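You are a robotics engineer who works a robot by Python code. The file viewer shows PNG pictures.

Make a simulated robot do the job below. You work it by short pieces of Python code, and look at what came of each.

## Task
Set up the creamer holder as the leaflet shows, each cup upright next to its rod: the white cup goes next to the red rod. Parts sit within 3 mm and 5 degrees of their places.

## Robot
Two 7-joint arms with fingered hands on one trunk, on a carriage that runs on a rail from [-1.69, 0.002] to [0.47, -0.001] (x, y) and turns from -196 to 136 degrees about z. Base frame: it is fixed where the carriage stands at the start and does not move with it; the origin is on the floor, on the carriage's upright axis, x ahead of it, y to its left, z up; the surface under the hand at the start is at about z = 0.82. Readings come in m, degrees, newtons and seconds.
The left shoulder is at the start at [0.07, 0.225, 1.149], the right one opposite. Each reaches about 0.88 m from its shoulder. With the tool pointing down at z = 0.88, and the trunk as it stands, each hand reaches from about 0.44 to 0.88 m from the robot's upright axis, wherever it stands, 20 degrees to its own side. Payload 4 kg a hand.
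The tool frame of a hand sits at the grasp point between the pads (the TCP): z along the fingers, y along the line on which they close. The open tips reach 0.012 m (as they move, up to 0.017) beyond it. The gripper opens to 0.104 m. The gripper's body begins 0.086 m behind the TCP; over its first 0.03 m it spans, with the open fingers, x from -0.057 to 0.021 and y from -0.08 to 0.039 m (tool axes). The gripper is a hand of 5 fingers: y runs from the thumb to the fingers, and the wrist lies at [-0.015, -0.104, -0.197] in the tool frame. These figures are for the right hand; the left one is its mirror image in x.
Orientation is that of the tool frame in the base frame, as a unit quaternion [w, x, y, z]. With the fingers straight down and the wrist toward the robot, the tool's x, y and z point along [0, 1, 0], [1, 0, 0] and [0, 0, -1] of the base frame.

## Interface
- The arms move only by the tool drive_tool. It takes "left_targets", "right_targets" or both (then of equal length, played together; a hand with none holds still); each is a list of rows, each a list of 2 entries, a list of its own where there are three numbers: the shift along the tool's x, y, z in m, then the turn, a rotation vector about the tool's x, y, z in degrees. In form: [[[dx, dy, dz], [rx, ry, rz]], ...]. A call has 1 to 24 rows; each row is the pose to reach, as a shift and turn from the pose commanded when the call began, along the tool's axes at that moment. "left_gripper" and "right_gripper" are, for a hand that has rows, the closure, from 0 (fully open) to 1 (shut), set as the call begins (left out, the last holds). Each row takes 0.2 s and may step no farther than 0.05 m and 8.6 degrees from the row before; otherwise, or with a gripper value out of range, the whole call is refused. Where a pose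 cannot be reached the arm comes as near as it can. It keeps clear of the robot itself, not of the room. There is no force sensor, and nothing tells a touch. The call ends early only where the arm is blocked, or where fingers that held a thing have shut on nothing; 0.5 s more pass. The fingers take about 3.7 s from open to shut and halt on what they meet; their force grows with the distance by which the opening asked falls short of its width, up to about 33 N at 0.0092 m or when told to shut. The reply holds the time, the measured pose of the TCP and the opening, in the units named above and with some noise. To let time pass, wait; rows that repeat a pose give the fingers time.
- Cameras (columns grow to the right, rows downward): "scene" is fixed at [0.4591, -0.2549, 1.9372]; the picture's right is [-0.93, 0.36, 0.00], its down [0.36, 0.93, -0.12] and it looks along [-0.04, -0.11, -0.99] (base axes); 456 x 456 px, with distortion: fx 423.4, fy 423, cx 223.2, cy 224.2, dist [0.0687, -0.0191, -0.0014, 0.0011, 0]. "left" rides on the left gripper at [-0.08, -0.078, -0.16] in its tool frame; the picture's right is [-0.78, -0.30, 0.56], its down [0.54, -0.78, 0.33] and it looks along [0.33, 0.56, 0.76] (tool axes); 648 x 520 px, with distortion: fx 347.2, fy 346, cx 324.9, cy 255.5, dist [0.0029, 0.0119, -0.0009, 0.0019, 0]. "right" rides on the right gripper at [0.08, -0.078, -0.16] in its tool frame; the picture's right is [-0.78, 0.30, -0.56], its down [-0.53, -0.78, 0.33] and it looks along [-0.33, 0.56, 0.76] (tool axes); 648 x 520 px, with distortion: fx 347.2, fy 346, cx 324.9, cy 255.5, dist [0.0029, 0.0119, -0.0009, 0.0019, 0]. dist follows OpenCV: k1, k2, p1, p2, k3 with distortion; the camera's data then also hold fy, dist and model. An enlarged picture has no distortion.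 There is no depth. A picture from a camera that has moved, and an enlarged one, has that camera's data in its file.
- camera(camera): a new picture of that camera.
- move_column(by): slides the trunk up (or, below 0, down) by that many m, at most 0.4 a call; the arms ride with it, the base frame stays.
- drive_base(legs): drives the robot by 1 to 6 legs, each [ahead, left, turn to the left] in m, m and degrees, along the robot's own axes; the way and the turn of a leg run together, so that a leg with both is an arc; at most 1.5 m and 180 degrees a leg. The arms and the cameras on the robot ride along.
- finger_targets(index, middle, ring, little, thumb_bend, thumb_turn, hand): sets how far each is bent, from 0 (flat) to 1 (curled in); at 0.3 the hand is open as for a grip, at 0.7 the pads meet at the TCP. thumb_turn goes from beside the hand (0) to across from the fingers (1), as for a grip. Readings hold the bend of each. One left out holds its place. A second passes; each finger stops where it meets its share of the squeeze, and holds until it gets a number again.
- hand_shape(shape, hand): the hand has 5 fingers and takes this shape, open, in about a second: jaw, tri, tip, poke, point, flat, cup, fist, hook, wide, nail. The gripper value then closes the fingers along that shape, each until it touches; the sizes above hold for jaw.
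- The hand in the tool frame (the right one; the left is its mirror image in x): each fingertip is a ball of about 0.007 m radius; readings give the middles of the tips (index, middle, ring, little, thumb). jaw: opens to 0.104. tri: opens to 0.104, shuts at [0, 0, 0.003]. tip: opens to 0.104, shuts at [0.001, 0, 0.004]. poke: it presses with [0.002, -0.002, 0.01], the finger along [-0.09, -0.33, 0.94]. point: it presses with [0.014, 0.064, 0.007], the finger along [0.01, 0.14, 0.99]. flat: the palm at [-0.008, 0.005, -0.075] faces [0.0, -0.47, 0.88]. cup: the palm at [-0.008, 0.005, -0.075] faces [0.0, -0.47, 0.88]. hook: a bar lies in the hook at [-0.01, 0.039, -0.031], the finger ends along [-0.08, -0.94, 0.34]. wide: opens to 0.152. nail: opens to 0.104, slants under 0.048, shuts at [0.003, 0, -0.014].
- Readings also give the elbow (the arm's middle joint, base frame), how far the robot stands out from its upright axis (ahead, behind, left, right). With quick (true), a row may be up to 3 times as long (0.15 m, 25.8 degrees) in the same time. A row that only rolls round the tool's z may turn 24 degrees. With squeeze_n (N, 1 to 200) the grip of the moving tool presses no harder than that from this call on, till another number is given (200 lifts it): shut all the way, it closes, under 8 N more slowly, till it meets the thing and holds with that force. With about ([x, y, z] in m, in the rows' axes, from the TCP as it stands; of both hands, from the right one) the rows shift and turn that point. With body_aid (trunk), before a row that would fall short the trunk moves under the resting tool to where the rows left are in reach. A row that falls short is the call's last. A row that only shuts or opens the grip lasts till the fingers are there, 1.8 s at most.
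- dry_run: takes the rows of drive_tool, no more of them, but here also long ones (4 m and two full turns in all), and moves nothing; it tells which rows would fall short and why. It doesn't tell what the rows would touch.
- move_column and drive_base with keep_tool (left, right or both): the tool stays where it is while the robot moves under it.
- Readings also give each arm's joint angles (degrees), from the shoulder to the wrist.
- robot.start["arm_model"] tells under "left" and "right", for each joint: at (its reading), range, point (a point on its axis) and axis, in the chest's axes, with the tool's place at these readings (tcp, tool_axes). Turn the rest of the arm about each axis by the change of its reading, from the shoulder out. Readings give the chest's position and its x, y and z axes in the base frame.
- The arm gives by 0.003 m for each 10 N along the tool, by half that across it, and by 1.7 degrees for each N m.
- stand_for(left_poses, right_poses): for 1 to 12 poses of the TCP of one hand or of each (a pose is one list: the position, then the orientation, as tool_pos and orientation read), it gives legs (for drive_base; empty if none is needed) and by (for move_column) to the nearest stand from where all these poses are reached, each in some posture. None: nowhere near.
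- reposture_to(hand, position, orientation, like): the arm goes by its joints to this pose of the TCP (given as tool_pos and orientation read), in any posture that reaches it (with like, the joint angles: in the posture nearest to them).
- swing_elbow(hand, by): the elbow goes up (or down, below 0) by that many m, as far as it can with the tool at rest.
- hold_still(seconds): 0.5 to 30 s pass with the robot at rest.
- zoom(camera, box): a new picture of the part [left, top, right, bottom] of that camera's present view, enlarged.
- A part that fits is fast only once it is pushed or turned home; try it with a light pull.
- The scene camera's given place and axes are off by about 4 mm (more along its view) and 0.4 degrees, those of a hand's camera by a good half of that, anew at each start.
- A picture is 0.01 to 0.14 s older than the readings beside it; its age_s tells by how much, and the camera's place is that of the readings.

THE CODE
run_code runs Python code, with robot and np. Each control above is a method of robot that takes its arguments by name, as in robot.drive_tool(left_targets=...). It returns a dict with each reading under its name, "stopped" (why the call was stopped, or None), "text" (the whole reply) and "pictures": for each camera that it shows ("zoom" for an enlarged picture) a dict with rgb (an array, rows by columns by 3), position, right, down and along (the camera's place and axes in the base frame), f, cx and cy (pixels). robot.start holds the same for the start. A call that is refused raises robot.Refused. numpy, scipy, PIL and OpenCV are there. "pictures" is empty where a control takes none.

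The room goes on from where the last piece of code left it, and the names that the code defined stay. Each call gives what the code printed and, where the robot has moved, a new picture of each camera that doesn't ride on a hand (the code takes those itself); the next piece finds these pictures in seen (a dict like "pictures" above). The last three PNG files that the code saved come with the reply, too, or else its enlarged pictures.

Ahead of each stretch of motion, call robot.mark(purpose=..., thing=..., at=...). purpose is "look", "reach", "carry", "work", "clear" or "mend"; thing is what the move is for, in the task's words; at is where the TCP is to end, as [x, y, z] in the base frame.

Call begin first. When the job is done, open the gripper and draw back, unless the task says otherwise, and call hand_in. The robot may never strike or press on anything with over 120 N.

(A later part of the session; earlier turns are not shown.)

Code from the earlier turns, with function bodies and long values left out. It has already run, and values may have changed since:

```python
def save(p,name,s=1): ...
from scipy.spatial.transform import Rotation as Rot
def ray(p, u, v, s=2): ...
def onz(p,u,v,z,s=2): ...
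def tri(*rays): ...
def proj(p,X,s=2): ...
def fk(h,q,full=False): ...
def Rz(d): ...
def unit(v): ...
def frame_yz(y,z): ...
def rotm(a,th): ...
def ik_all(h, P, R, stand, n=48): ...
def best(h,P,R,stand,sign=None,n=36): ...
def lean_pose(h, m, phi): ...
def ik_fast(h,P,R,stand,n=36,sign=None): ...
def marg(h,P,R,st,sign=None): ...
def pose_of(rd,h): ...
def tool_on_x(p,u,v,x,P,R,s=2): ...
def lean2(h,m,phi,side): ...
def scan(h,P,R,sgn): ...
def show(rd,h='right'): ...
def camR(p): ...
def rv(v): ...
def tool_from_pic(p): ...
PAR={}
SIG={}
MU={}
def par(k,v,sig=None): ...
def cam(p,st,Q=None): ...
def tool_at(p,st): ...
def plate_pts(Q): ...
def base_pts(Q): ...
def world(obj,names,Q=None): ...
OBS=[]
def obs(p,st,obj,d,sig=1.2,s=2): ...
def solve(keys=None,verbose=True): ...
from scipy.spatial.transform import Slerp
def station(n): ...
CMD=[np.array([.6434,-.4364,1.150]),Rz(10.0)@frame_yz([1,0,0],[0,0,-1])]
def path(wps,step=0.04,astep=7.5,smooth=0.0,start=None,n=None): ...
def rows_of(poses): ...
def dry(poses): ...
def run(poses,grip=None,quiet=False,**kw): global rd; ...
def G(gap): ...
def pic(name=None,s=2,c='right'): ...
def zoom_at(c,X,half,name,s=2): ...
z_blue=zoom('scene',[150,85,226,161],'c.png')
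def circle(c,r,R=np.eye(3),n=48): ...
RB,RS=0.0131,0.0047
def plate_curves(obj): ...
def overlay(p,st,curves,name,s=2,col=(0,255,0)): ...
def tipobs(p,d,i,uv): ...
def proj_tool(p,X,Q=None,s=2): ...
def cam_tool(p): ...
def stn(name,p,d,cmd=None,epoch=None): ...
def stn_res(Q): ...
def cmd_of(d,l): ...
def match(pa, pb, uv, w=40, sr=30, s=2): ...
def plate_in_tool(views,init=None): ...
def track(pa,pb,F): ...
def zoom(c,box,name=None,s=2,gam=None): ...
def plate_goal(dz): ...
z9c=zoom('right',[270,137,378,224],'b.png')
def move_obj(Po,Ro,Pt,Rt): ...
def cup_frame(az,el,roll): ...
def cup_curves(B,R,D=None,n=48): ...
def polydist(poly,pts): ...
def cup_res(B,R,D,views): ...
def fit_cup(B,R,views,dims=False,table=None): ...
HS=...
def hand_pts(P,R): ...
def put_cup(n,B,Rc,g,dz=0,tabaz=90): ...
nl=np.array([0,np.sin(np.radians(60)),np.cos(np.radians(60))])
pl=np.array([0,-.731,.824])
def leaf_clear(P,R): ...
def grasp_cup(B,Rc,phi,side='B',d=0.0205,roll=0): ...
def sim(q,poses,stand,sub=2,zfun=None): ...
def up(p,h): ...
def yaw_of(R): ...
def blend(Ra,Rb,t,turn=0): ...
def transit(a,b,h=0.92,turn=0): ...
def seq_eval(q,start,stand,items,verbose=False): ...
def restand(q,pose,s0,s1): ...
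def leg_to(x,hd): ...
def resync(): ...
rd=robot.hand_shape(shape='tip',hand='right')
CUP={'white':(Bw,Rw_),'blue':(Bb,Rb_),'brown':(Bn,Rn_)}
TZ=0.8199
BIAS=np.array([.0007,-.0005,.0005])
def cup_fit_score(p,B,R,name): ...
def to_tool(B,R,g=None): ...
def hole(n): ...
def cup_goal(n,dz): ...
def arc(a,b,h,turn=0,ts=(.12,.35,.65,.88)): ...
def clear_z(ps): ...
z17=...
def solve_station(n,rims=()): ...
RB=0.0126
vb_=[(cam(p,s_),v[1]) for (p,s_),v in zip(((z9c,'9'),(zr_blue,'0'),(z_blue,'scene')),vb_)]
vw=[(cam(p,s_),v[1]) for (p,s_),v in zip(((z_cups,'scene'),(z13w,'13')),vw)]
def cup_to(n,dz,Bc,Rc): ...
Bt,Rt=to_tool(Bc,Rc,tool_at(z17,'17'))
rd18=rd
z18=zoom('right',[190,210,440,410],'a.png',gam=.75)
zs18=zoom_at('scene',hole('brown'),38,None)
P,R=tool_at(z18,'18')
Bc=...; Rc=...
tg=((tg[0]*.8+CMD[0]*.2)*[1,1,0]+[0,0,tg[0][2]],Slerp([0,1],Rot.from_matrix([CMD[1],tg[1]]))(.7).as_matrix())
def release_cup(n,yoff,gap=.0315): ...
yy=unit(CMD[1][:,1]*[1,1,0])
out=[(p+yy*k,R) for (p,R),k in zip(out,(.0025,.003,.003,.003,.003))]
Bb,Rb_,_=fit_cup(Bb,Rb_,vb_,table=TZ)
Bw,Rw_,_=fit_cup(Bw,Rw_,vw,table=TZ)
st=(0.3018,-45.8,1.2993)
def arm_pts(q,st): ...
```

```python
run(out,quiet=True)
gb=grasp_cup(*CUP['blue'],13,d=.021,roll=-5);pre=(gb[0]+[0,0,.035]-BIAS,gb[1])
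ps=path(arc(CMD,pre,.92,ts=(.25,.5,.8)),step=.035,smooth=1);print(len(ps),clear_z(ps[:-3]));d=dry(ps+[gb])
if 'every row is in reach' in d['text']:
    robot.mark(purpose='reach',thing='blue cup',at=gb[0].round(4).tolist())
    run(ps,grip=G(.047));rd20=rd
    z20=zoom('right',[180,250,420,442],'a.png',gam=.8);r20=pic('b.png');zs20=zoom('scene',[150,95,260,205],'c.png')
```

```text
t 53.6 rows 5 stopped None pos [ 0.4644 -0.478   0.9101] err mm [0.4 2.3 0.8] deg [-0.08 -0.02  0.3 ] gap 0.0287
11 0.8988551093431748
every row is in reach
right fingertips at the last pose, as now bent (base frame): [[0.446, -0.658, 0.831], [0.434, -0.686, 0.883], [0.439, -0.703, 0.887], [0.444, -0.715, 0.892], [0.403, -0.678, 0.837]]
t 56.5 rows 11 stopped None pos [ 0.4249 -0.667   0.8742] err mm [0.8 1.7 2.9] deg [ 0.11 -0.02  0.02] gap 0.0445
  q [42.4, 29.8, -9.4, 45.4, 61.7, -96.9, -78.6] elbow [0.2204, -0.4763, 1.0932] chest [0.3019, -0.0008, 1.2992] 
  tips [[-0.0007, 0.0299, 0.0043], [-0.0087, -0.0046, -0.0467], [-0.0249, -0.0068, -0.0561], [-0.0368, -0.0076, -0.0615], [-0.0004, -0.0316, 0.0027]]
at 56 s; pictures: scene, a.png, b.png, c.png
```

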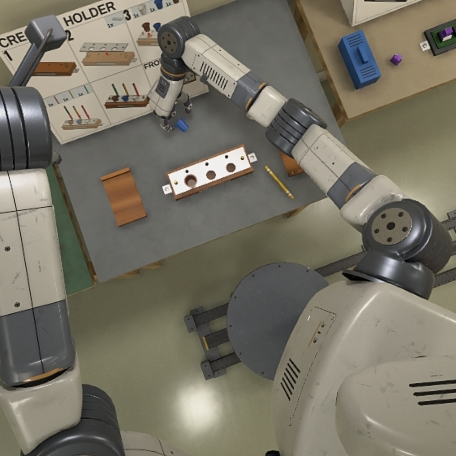

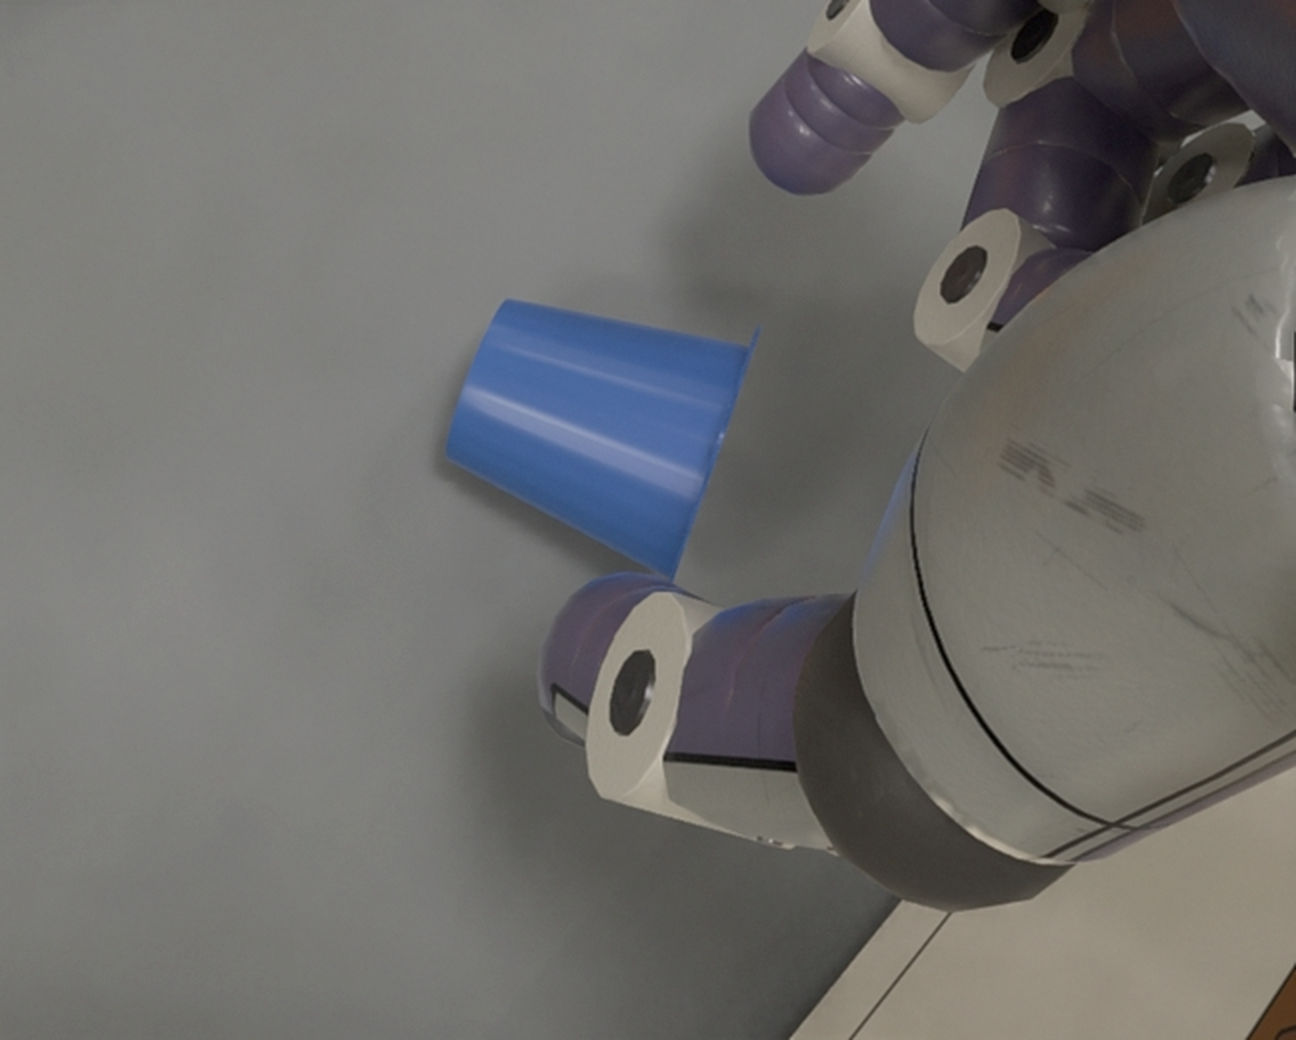

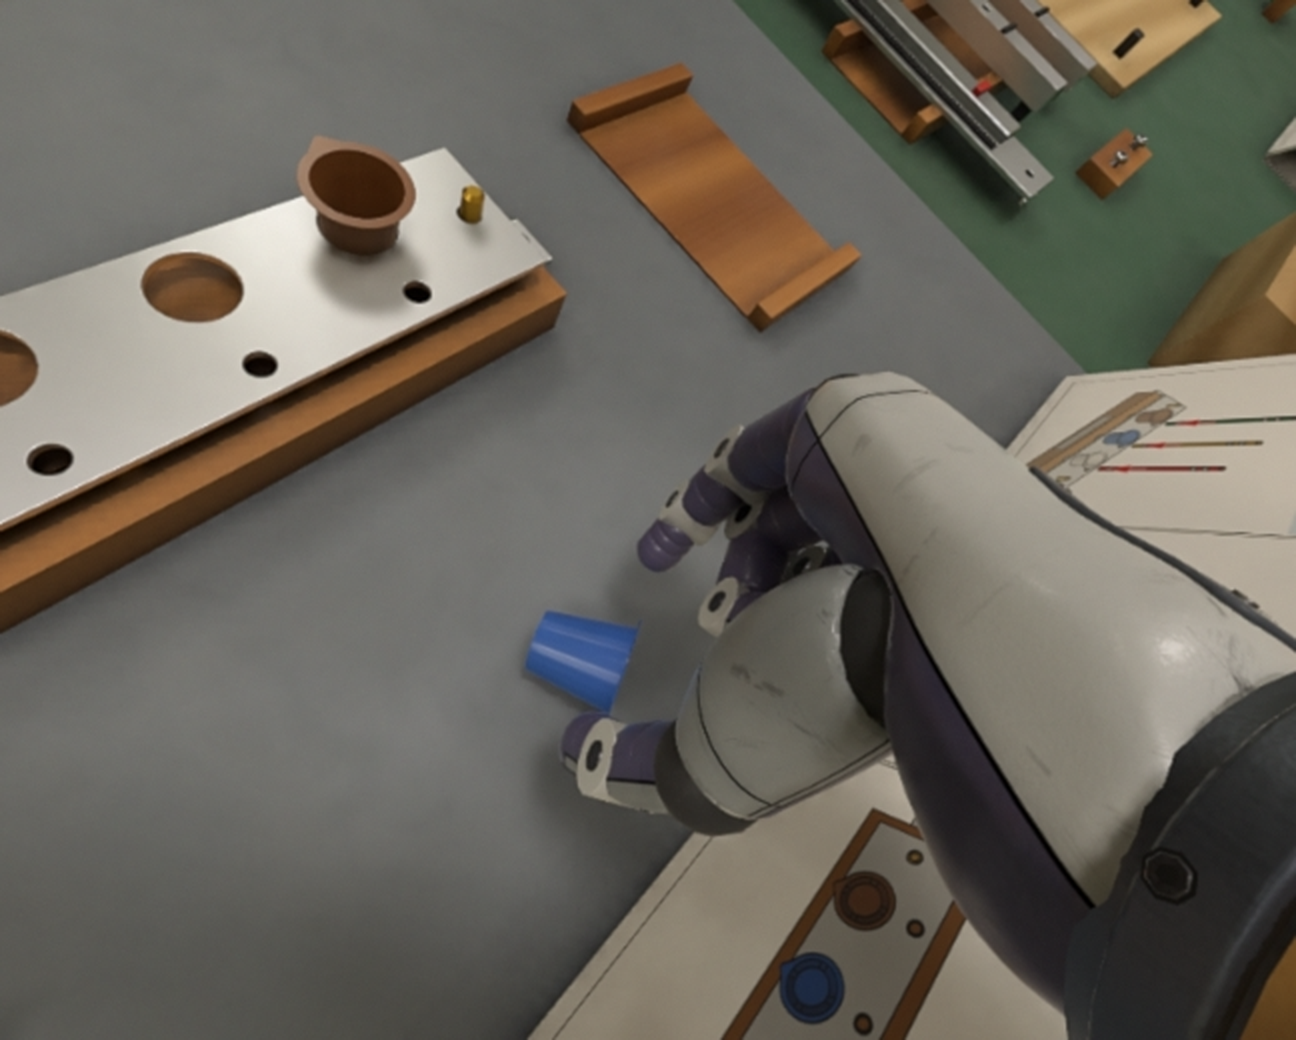

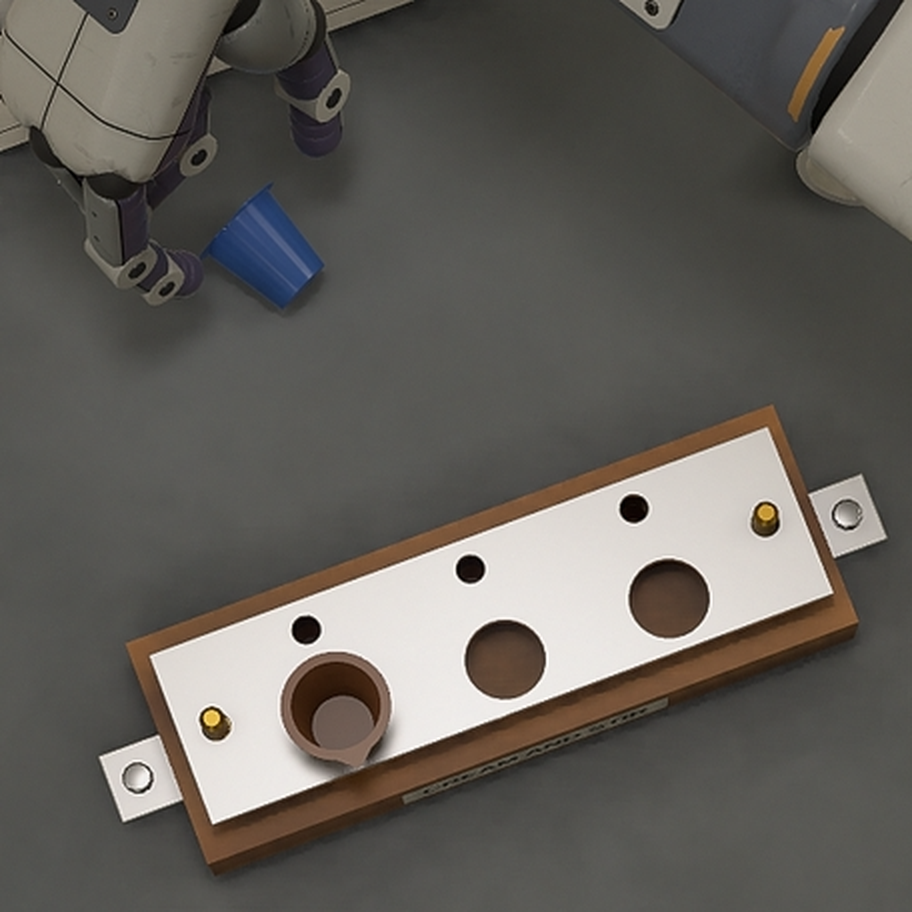

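```python
stn('20',z20,rd20,tuple(CMD),'c')
obs(r20,'20','plate5',dict(c3=(445,148),c4=(552,257),s3=(417,292),s2=(260,363),s1=(50,459),big2=(193,286)));obs(r20,'20','base',dict(b1=(566,293),pin1=(472,192)));obs(r20,'20','free',dict(tray2=(768,315)),sig=2)
obs(zs20,'scene','plate5',dict(c4=(150,657),c3=(213,825),c1=(768,427),c2=(833,594),s3=(306,630),s2=(470,569),s1=(634,508),big2=(505,659),big1=(669,598)),sig=.8)
solve(verbose=False);print([(k,PAR[k]) for k in ('st_20','mount','plate5','base')]);solve_station('20')
v20=[(cam(z20,'20'),dict(bottom=[(503,303),(470,375),(446,452)],flange=[(759,326),(738,398),(700,505),(680,565)],side=[(540,305),(730,343),(480,475),(640,561)],tab=(722,435))),(cam(z_blue,'scene'),vb_[2][1]),(cam(z9c,'9'),dict(vb_[0][1],w=.3))]
Bb,Rb_,_=fit_cup(Bb,Rb_,v20,table=TZ);CUP['blue']=(Bb,Rb_)
BIAS=tool_at(z20,'20')[0]-CMD[0];print(BIAS)
fit_cup(Bc,Rc,[(cam(zs20,'scene'),dict(flange=[(280,706),(335,651),(390,705),(296,667),(374,667),(297,745)],tab=(359,768))),(cam(r20,'20'),dict(flange=[(298,175),(416,193),(365,228),(320,212),(390,157)],tab=(316,136)))]);print(hole('brown'))
```

```text
[('st_20', array([-0.0004, -0.0004,  0.0002, -0.0004,  0.0002, -0.0002])), ('mount', array([-0.0004,  0.0005,  0.0005, -0.0029,  0.004 , -0.0002])), ('plate5', array([ 0.399 , -0.5171,  0.8536, -0.0008, -0.0005, -0.0007])), ('base', array([ 0.3991, -0.5175,  0.8415, -0.0031]))]
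station [-0.0004 -0.0005  0.0002 -0.0002  0.0001  0.0001] res [-0.9 -0.8 -6.   1.8  0.  -0.5 -0.1  0.7  0.4 -0.  -0.1 -0.   0.5  0.6  1.4 -0.6  1.7  0.9 -0.5 -0.5  0.3 -0.2  0.   0.1 -0.9 -1.  -1.6] tool-cmd [0.     0.0009 0.0016]
rms 1.31 B [ 0.4152 -0.6497  0.8288] axis [ 0.4323 -0.8735  0.2237] tab [-0.2179  0.1395  0.966 ] low 0.8191 0.8189 []
[0.     0.0009 0.0016]
rms 0.14 B [ 0.4538 -0.5062  0.8416] axis [ 0.0101 -0.0032  0.9999] tab [0.0002 1.     0.0032] low 0.8415 0.8711 []
[ 0.454  -0.5049  0.8536]
at 56 s; pictures: none, as the robot has not moved
```

```python
OBS[:]=[o for o in OBS if not(o[0] is r20 and o[2]=='plate5')];obs(r20,'20','plate5',dict(c3=(445,148),s3=(417,292),s2=(260,363),s1=(50,459),big2=(193,286)))
TZ=0.8195
gb=grasp_cup(*CUP['blue'],13,d=.0213,roll=-5)
run(path([(gb[0]-BIAS+gb[1][:,1]*.0015,gb[1])],step=.018),quiet=True)
z21=zoom('right',[228,243,414,393],'a.png',gam=.8)
```

```text
t 57.7 rows 4 stopped None pos [ 0.4278 -0.6685  0.8354] err mm [1.2 1.2 0.2] deg [ 0.11 -0.03 -0.32] gap 0.0445
at 58 s; pictures: scene, a.png
```

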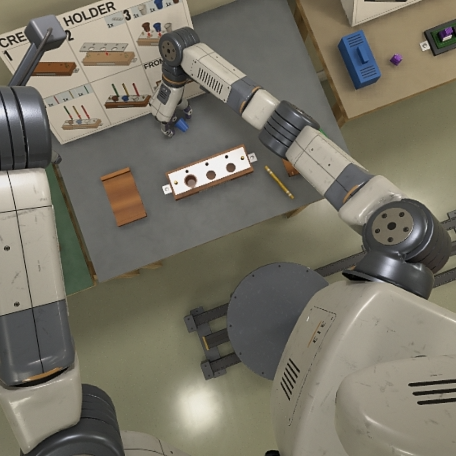

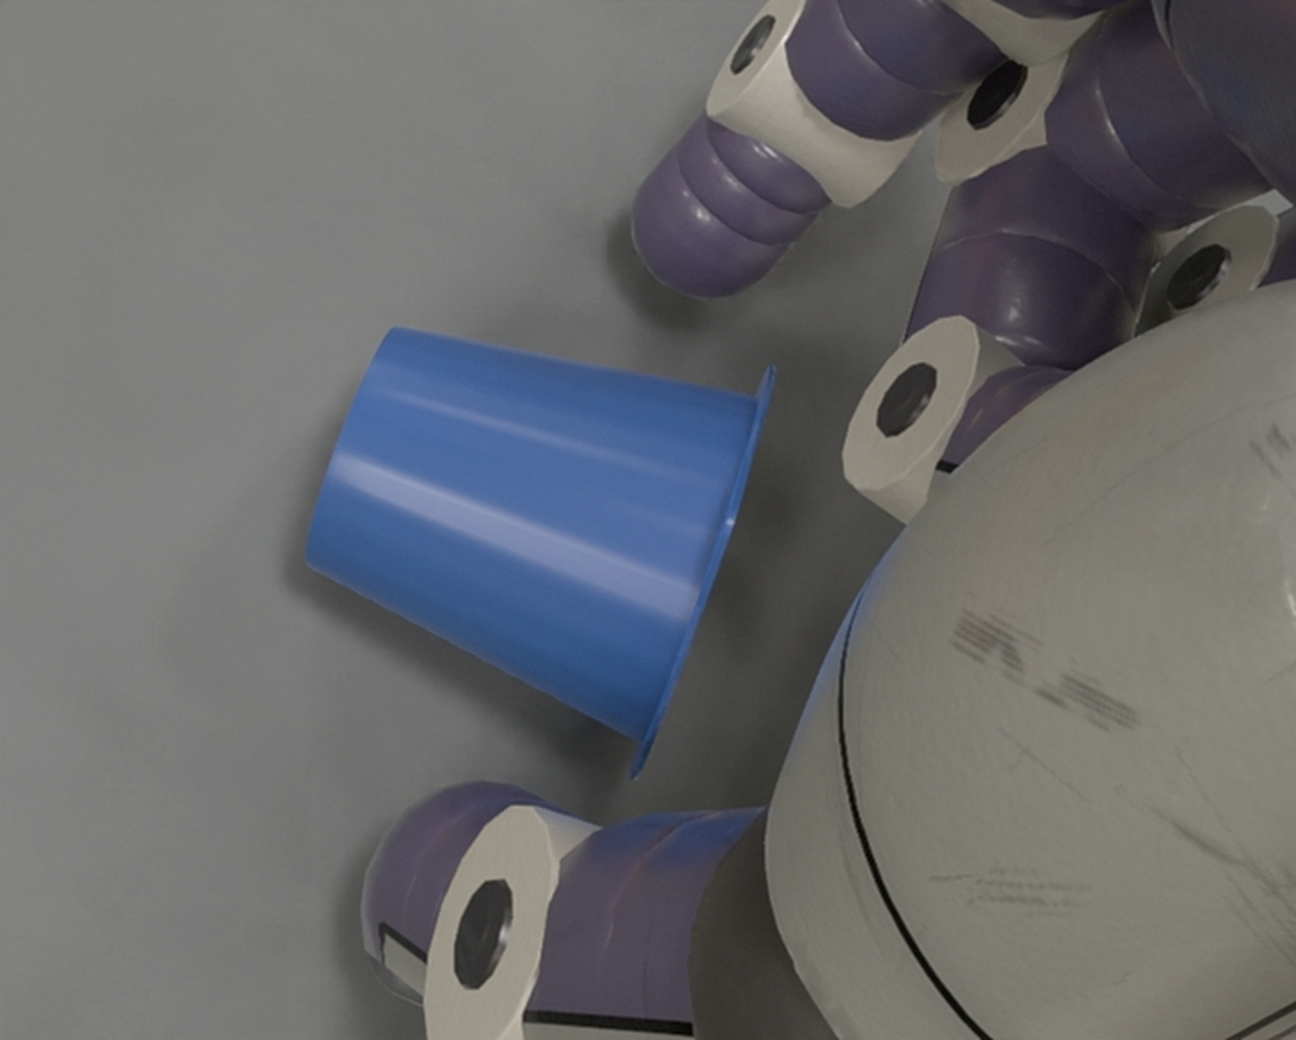

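```python
Bt,Rt,_=fit_cup(*to_tool(Bb,Rb_),[(cam_tool(z21),dict(bottom=[(391,329),(342,432),(306,560)],flange=[(773,365),(750,470),(690,650),(634,779)],side=[(430,333),(720,391),(340,585),(600,719)],tab=(731,522)))])
ap=Bt+Rt[:,2]*.0213;print('axis point',ap)
if abs(ap[0]-.0005)<.002 and abs(ap[2]-.0035)<.0025:
    run([tuple(CMD)],grip=1.0,squeeze_n=3.5)
    if 0.017<rd['right_finger_gap']<0.031:
        robot.mark(purpose='carry',thing='blue cup',at=put_cup('blue',Bb,Rb_,gb)[0].round(4).tolist())
        run(path([(CMD[0]+[0,.008,.045],CMD[1])],step=.016))
    z22=zoom('right',[228,243,414,393],'a.png',gam=.8);zs22=zoom_at('scene',CMD[0],38,'c.png')
```

```text
rms 1.27 B [ 0.02   -0.0025  0.0104] axis [-0.8961  0.0097 -0.4438] tab [ 0.4306 -0.2237 -0.8744] low 0.0014 -0.018 []
axis point [ 0.001  -0.0023  0.0009]
at 58 s; pictures: none, as the robot has not moved
```

```python
run([up(CMD,.0012)],grip=1.0,squeeze_n=3.5)
if rd['right_finger_gap']>0.024: run([tuple(CMD)]*3)
if 0.017<rd['right_finger_gap']<0.025:
    robot.mark(purpose='carry',thing='blue cup',at=put_cup('blue',Bb,Rb_,gb)[0].round(4).tolist())
    run(path([(CMD[0]+[0,.008,.045],CMD[1])],step=.016))
z22=zoom('right',[228,243,414,393],'a.png',gam=.8);zs22=zoom_at('scene',CMD[0],38,'c.png')
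```

```text
t 58.5 rows 1 stopped None pos [ 0.4282 -0.6686  0.8381] err mm [1.6 1.1 1.7] deg [ 0.11 -0.03 -0.32] gap 0.0243
  q [44.0, 27.9, -10.5, 36.8, 60.4, -92.3, -84.0] elbow [0.2307, -0.4788, 1.0955] chest [0.3023, -0.0013, 1.2992] 
  tips [[0.0, 0.0206, 0.0052], [-0.0087, -0.0046, -0.0467], [-0.0249, -0.0068, -0.0561], [-0.0368, -0.0076, -0.0615], [0.0, -0.0196, 0.003]]
t 59.4 rows 3 stopped None pos [ 0.4281 -0.6686  0.8381] err mm [1.5 1.1 1.7] deg [ 0.11 -0.03 -0.32] gap 0.0171
  q [44.0, 27.9, -10.5, 36.7, 60.4, -92.3, -84.0] elbow [0.2307, -0.4788, 1.0955] chest [0.3024, -0.0012, 1.2992] 
  tips [[-0.0001, 0.0181, 0.004], [-0.009, -0.0028, -0.0521], [-0.0255, -0.0068, -0.0596], [-0.0369, -0.0072, -0.066], [0.0006, -0.0183, 0.0043]]
t 60.6 rows 4 stopped None pos [ 0.4278 -0.6605  0.8842] err mm [1.2 1.2 2.8] deg [ 0.11 -0.03 -0.32] gap 0.017
  q [40.6, 30.0, -8.6, 50.2, 62.1, -98.2, -75.7] elbow [0.2141, -0.4717, 1.0877] chest [0.3023, -0.0012, 1.2992] 
  tips [[-0.0001, 0.0181, 0.004], [-0.0096, -0.0029, -0.0531], [-0.025, -0.0065, -0.0605], [-0.0368, -0.0067, -0.0668], [0.0006, -0.0183, 0.0043]]
at 61 s; pictures: scene, a.png, c.png
```

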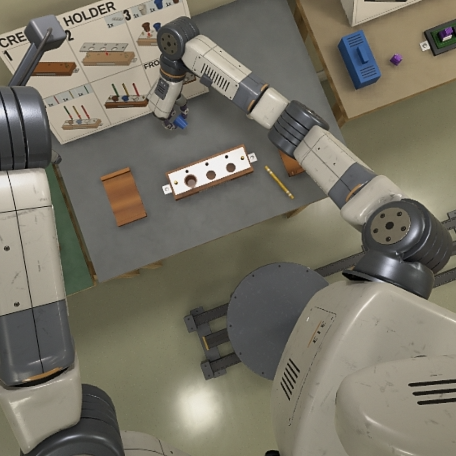

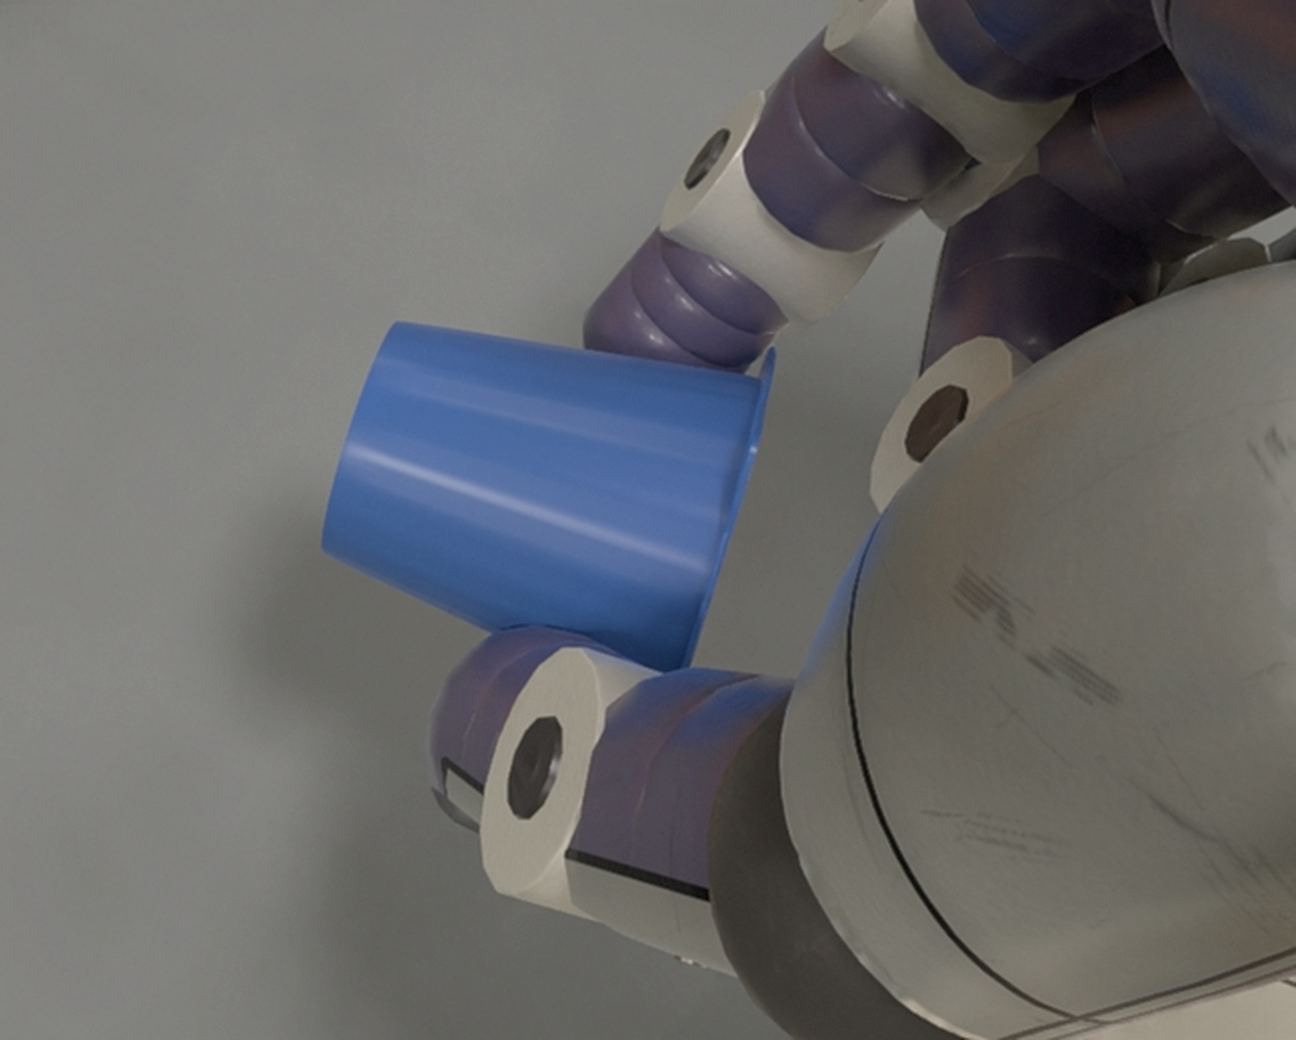

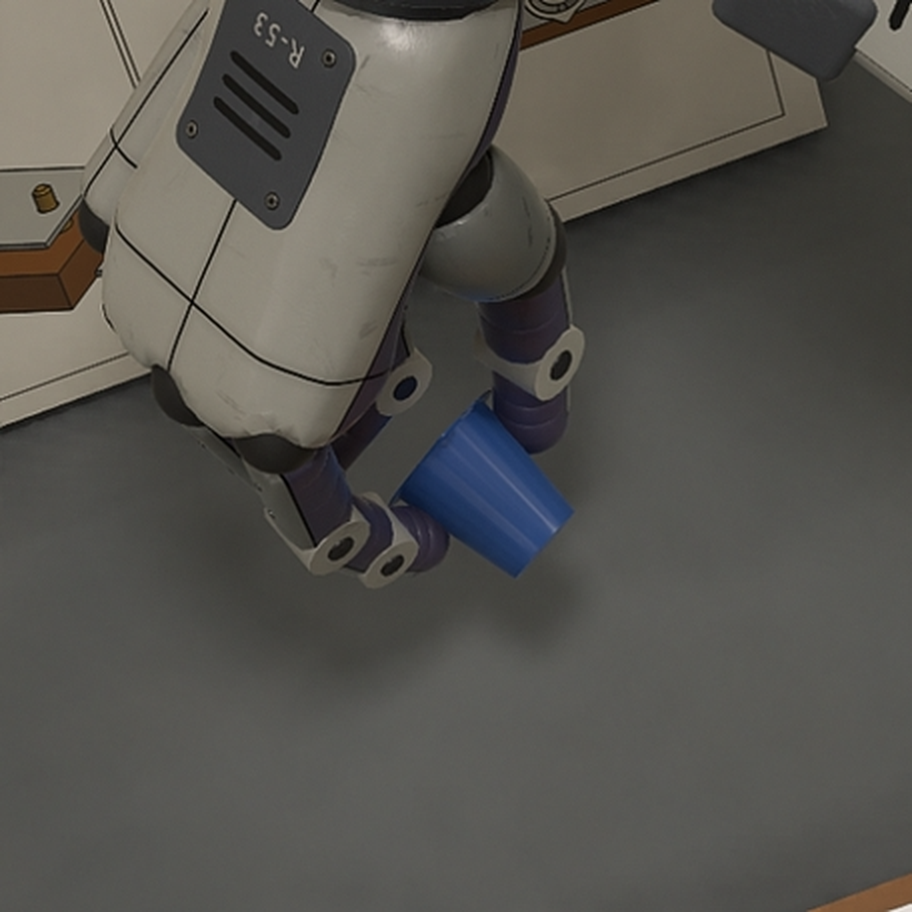

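```python
Bt,Rt,_=fit_cup(Bt,Rt,[(cam_tool(z22),dict(bottom=[(395,323),(352,425),(322,546)],flange=[(772,348),(765,420),(718,575),(694,650)],side=[(430,324),(560,344),(740,374),(360,572),(470,623)],tab=(755,450)))])
print('axis point',Bt+Rt[:,2]*.0213)
BIAS=np.array([.0003,.0015,.0015])
tg=cup_goal('blue',.026);fin=cup_goal('blue',0);print(tg[0],yaw_of(tg[1]));print(np.c_[hand_pts(*fin)+BIAS,HS[:,3]])
ps=path(arc(CMD,tg,.912,ts=(.2,.45,.7,.92)),step=.03,smooth=1);print(len(ps),clear_z(ps));d=dry(ps+[fin])
w,q,Qs=sim(rd['right_joint angles'],ps+[fin],st);print(w,q,arm_pts(q,st)[0][3:6])
```

```text
rms 1.59 B [ 0.0187 -0.0002  0.0126] axis [-0.893   0.0381 -0.4485] tab [ 0.4468 -0.047  -0.8934] low 0.0037 -0.0159 []
axis point [-0.0003  0.0006  0.0031]
[ 0.3982 -0.5035  0.8883] (np.float64(-4.042131429529654), array([-1.1052,  0.0309,  0.    ]))
[[ 0.4254 -0.5064  0.8622  0.007 ]
 [ 0.4329 -0.4929  0.8683  0.008 ]
 [ 0.4417 -0.4682  0.8767  0.009 ]
 [ 0.4212 -0.4261  0.8898  0.012 ]
 [ 0.3705 -0.5034  0.8614  0.008 ]
 [ 0.3611 -0.4824  0.8714  0.011 ]
 [ 0.358  -0.454   0.882   0.014 ]
 [ 0.3531 -0.4171  0.8979  0.02  ]
 [ 0.401  -0.4744  0.8868  0.008 ]
 [ 0.4269 -0.4756  0.8877  0.009 ]
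 [ 0.423  -0.4795  0.9068  0.009 ]
 [ 0.3981 -0.4779  0.905   0.008 ]
 [ 0.4124 -0.4737  0.9293  0.009 ]
 [ 0.4032 -0.4424  0.9455  0.013 ]
 [ 0.4245 -0.4362  0.9208  0.013 ]
 [ 0.3594 -0.4108  0.9518  0.02  ]
 [ 0.3567 -0.3882  0.9182  0.025 ]
 [ 0.3198 -0.3049  0.8613  0.026 ]
 [ 0.3297 -0.3677  0.9436  0.04  ]
 [ 0.2988 -0.3278  0.9616  0.055 ]]
12 0.859781359498555
every row is in reach
right fingertips at the last pose, as now bent (base frame): [[0.417, -0.507, 0.862], [0.397, -0.459, 0.895], [0.393, -0.459, 0.913], [0.391, -0.459, 0.926], [0.381, -0.505, 0.861]]
16.57260012456082 [-30.4748   3.9203  -1.3121 117.6222 -24.8171 -18.8615 -42.0682] [[ 0.065  -0.1119  0.9968]
 [ 0.1386 -0.1814  0.9715]
 [ 0.298  -0.3291  0.9602]]
at 61 s; pictures: scene
```

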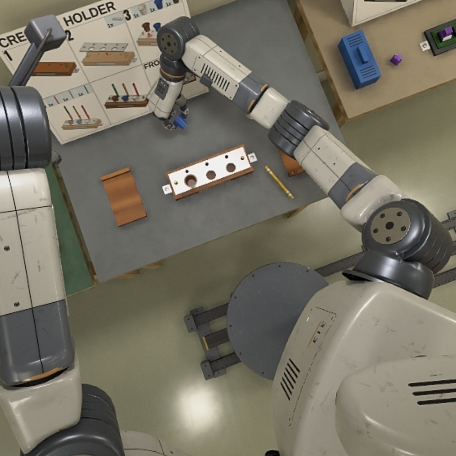

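```python
run(ps);rd23=rd
z23=zoom('right',[150,200,450,440],'a.png',gam=.75);r23=pic('b.png');zs23=zoom('scene',[172,130,248,206],'c.png',gam=.7)
```

```text
t 63.5 rows 12 stopped None pos [ 0.3989 -0.5014  0.8901] err mm [0.7 2.1 1.8] deg [-0.2   0.    0.23] gap 0.0148
  q [-30.8, 7.2, -3.4, 122.5, -25.9, -24.1, -39.2] elbow [0.0479, -0.1223, 0.9968] chest [0.3009, -0.0003, 1.3004] 
  tips [[0.0005, 0.0178, 0.0057], [-0.0089, -0.0033, -0.054], [-0.0249, -0.0056, -0.0626], [-0.0368, -0.0067, -0.0668], [0.0, -0.0168, 0.0031]]
at 64 s; pictures: scene, a.png, b.png, c.png
```

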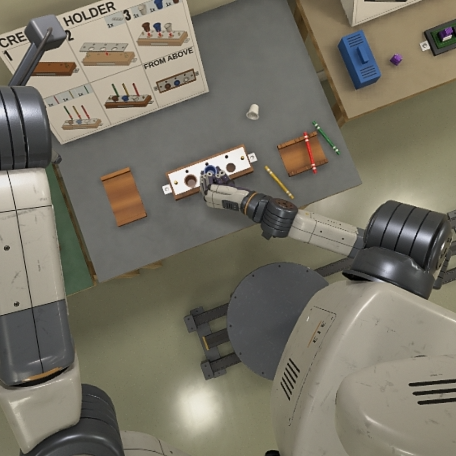

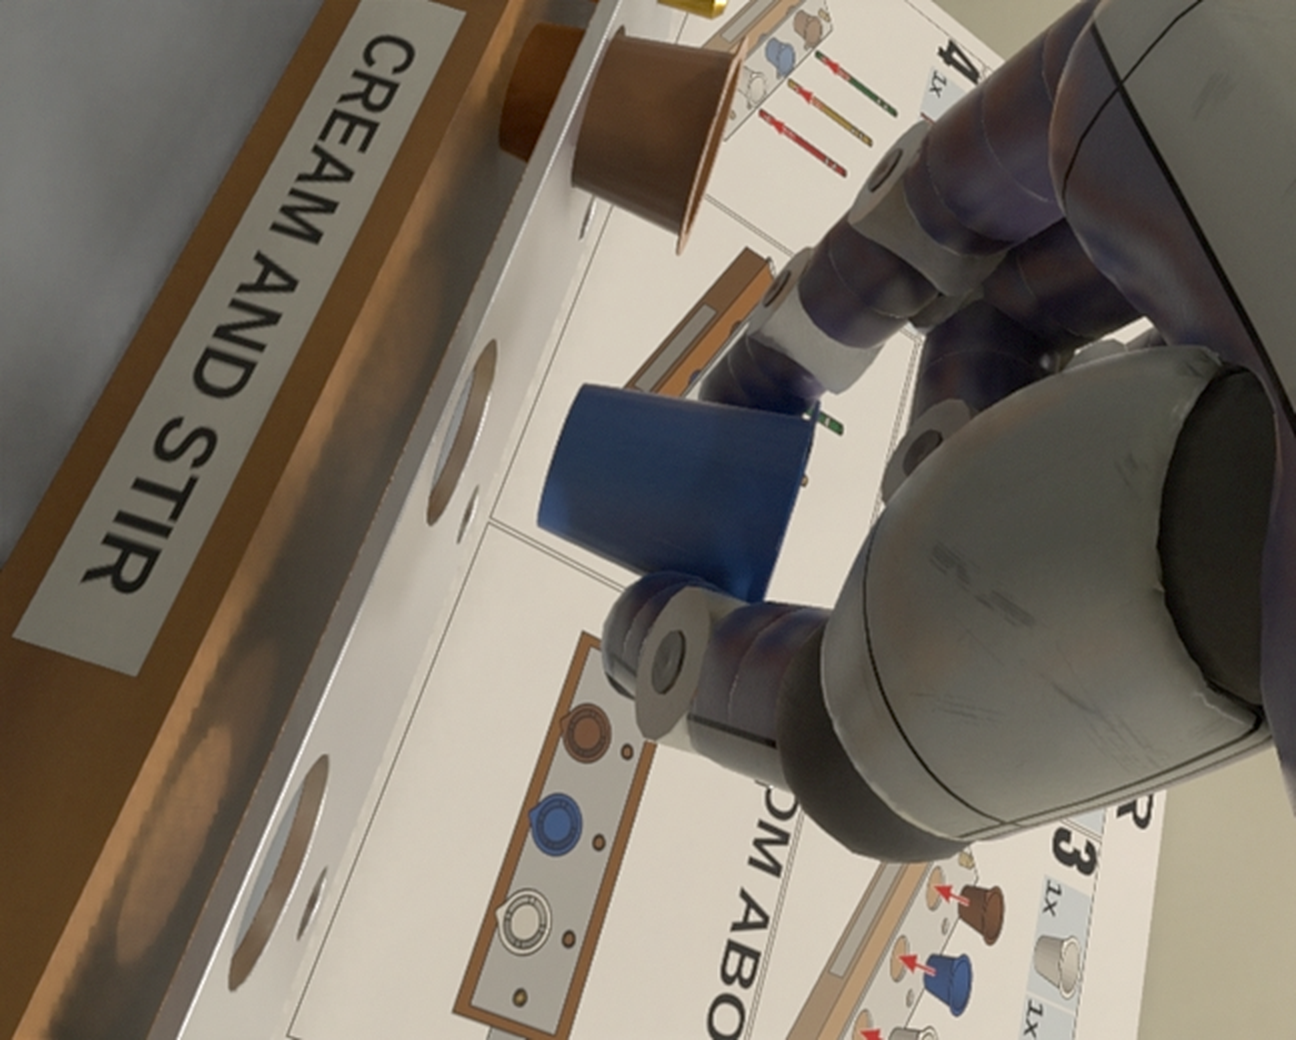

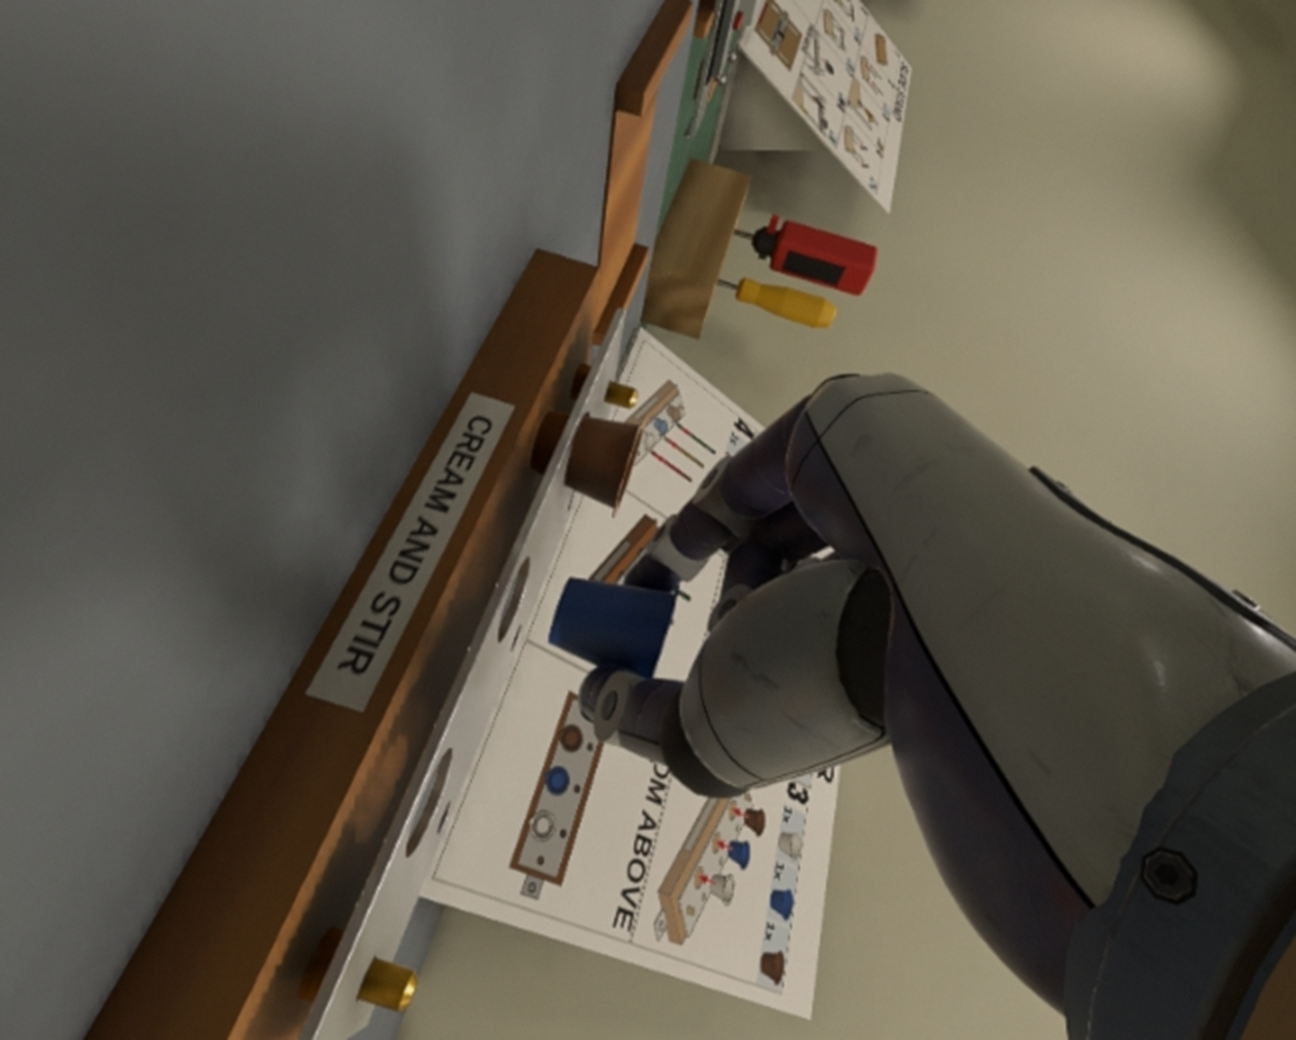

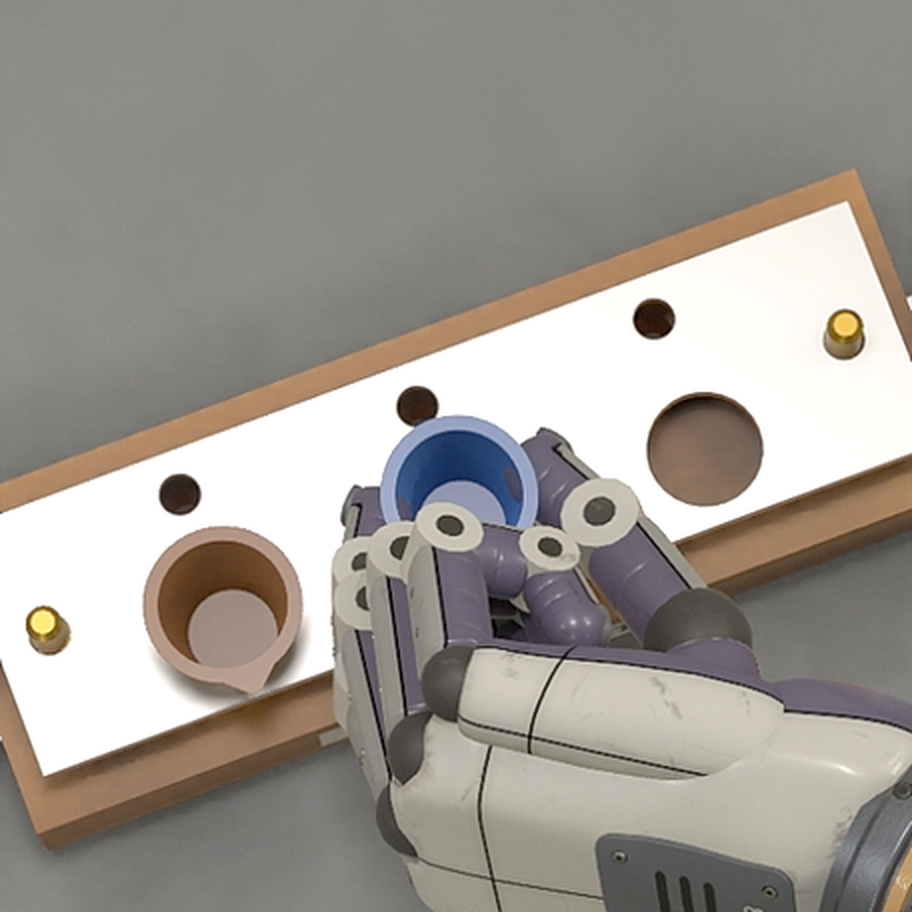

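```python
stn('23',z23,rd23,tuple(CMD),'c')
obs(z23,'23','plate5',dict(s2=(468,514),s1=(313,902)),sig=2.5);obs(z23,'23','free',dict(lab1=(467,13)),sig=2);obs(r23,'23','base',dict(b4=(597,267),pin1=(636,398),pin2=(413,992)),sig=1.5);obs(r23,'23','free',dict(lab2=(471,393)))
solve_station('23',[(z23,'big2',RB,[(494,339),(429,526),(478,432),(447,425)]),(z23,'big1',RB,[(325,754),(231,991)])])
P,R=tool_at(z23,'23')
Bc,Rc,_=fit_cup(P+R@Bt,R@Rt,[(cam(z23,'23'),dict(bottom=[(581,386),(555,448),(537,522)],flange=[(816,401),(785,540),(768,595)],side=[(600,385),(700,401),(790,416),(560,539),(630,571)],tab=(805,464))),
 (cam(zs23,'scene'),dict(flange=[(380,495),(395,448),(425,423),(459,416),(495,424),(525,451),(538,493)]))])
print('bottom-hole',Bc-hole('blue'),'top-hole',Bc+Rc[:,2]*.03-hole('blue'))
overlay(zs23,'scene',[cup_curves(Bc,Rc)[2],circle(Bc+Rc[:,2]*.001,.0095,Rc)],'a.png',s=3)
```

```text
station [-0.0004 -0.0001  0.0003  0.0001 -0.0006 -0.0006] res [-0.1 -0.1 -0.6  0.4 -0.9  0.7  1.3  0.4 -0.3  1.7 -0.5  0.6  0.4  0.4 -0.6  0.5  0.2  0.  -0.7  0.  -0.5 -0.1  0.4  0.  -0.5 -0.5  0.2 -1.  -1.1] tool-cmd [0.0008 0.0013 0.0009]
rms 1.71 B [ 0.3997 -0.5046  0.867 ] axis [0.0091 0.0263 0.9996] tab [-0.0313  0.9992 -0.026 ] low 0.8667 0.8962 []
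bottom-hole [0.0007 0.0003 0.0134] top-hole [0.001  0.0011 0.0434]
at 64 s; pictures: a.png
```

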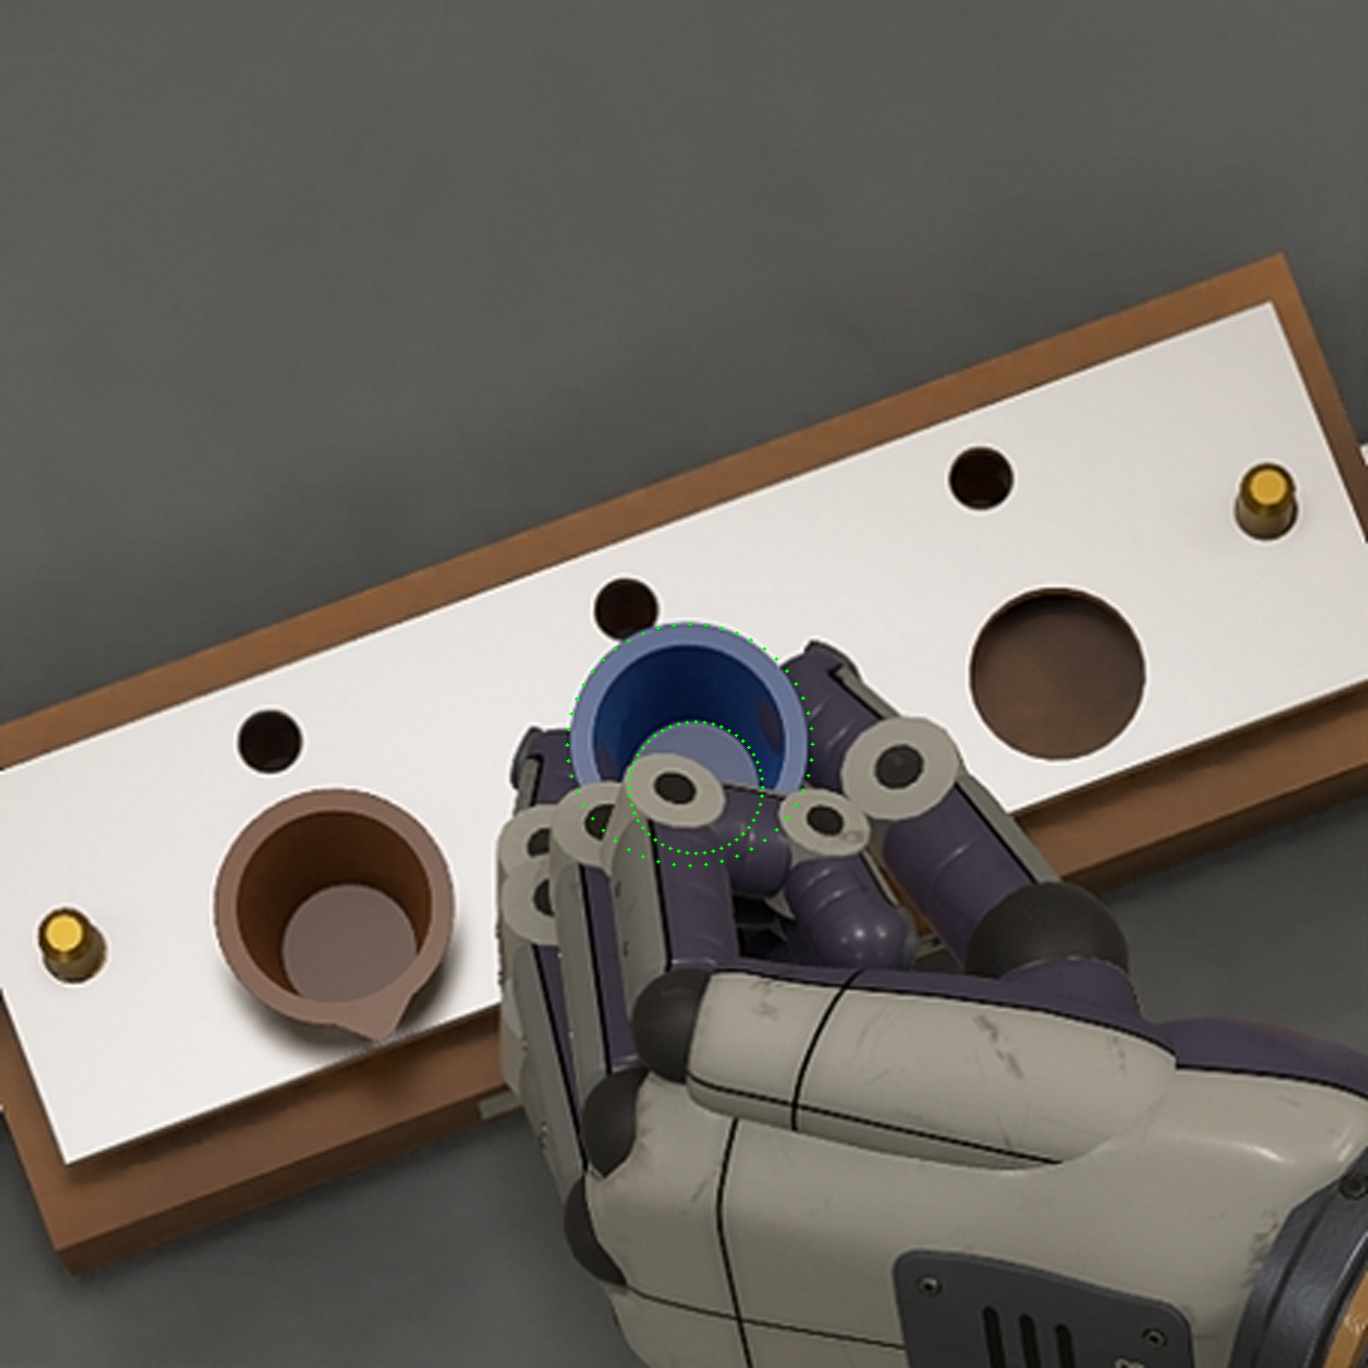

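```python
ps=[cup_to('blue',z,Bc,Rc) for z in (.022,.016,.010,.005,.0015)]
Bt,Rt=to_tool(Bc,Rc,tool_at(z23,'23'))
run(ps)
z24=zoom('right',[190,200,440,400],'a.png',gam=.75);zs24=zoom('scene',[172,130,248,206],'b.png',gam=.7)
```

```text
t 64.8 rows 5 stopped None pos [ 0.3974 -0.5037  0.8653] err mm [0.  0.6 1. ] deg [ 0.12 -0.19 -0.  ] gap 0.0148
  q [-30.0, 4.3, -2.2, 118.5, -27.0, -21.8, -37.9] elbow [0.066, -0.1148, 0.9953] chest [0.301, -0.0001, 1.3004] 
  tips [[0.0005, 0.0178, 0.0057], [-0.0089, -0.0033, -0.054], [-0.0249, -0.0056, -0.0626], [-0.0368, -0.0067, -0.0668], [0.0, -0.0168, 0.0031]]
at 65 s; pictures: scene, a.png, b.png
```

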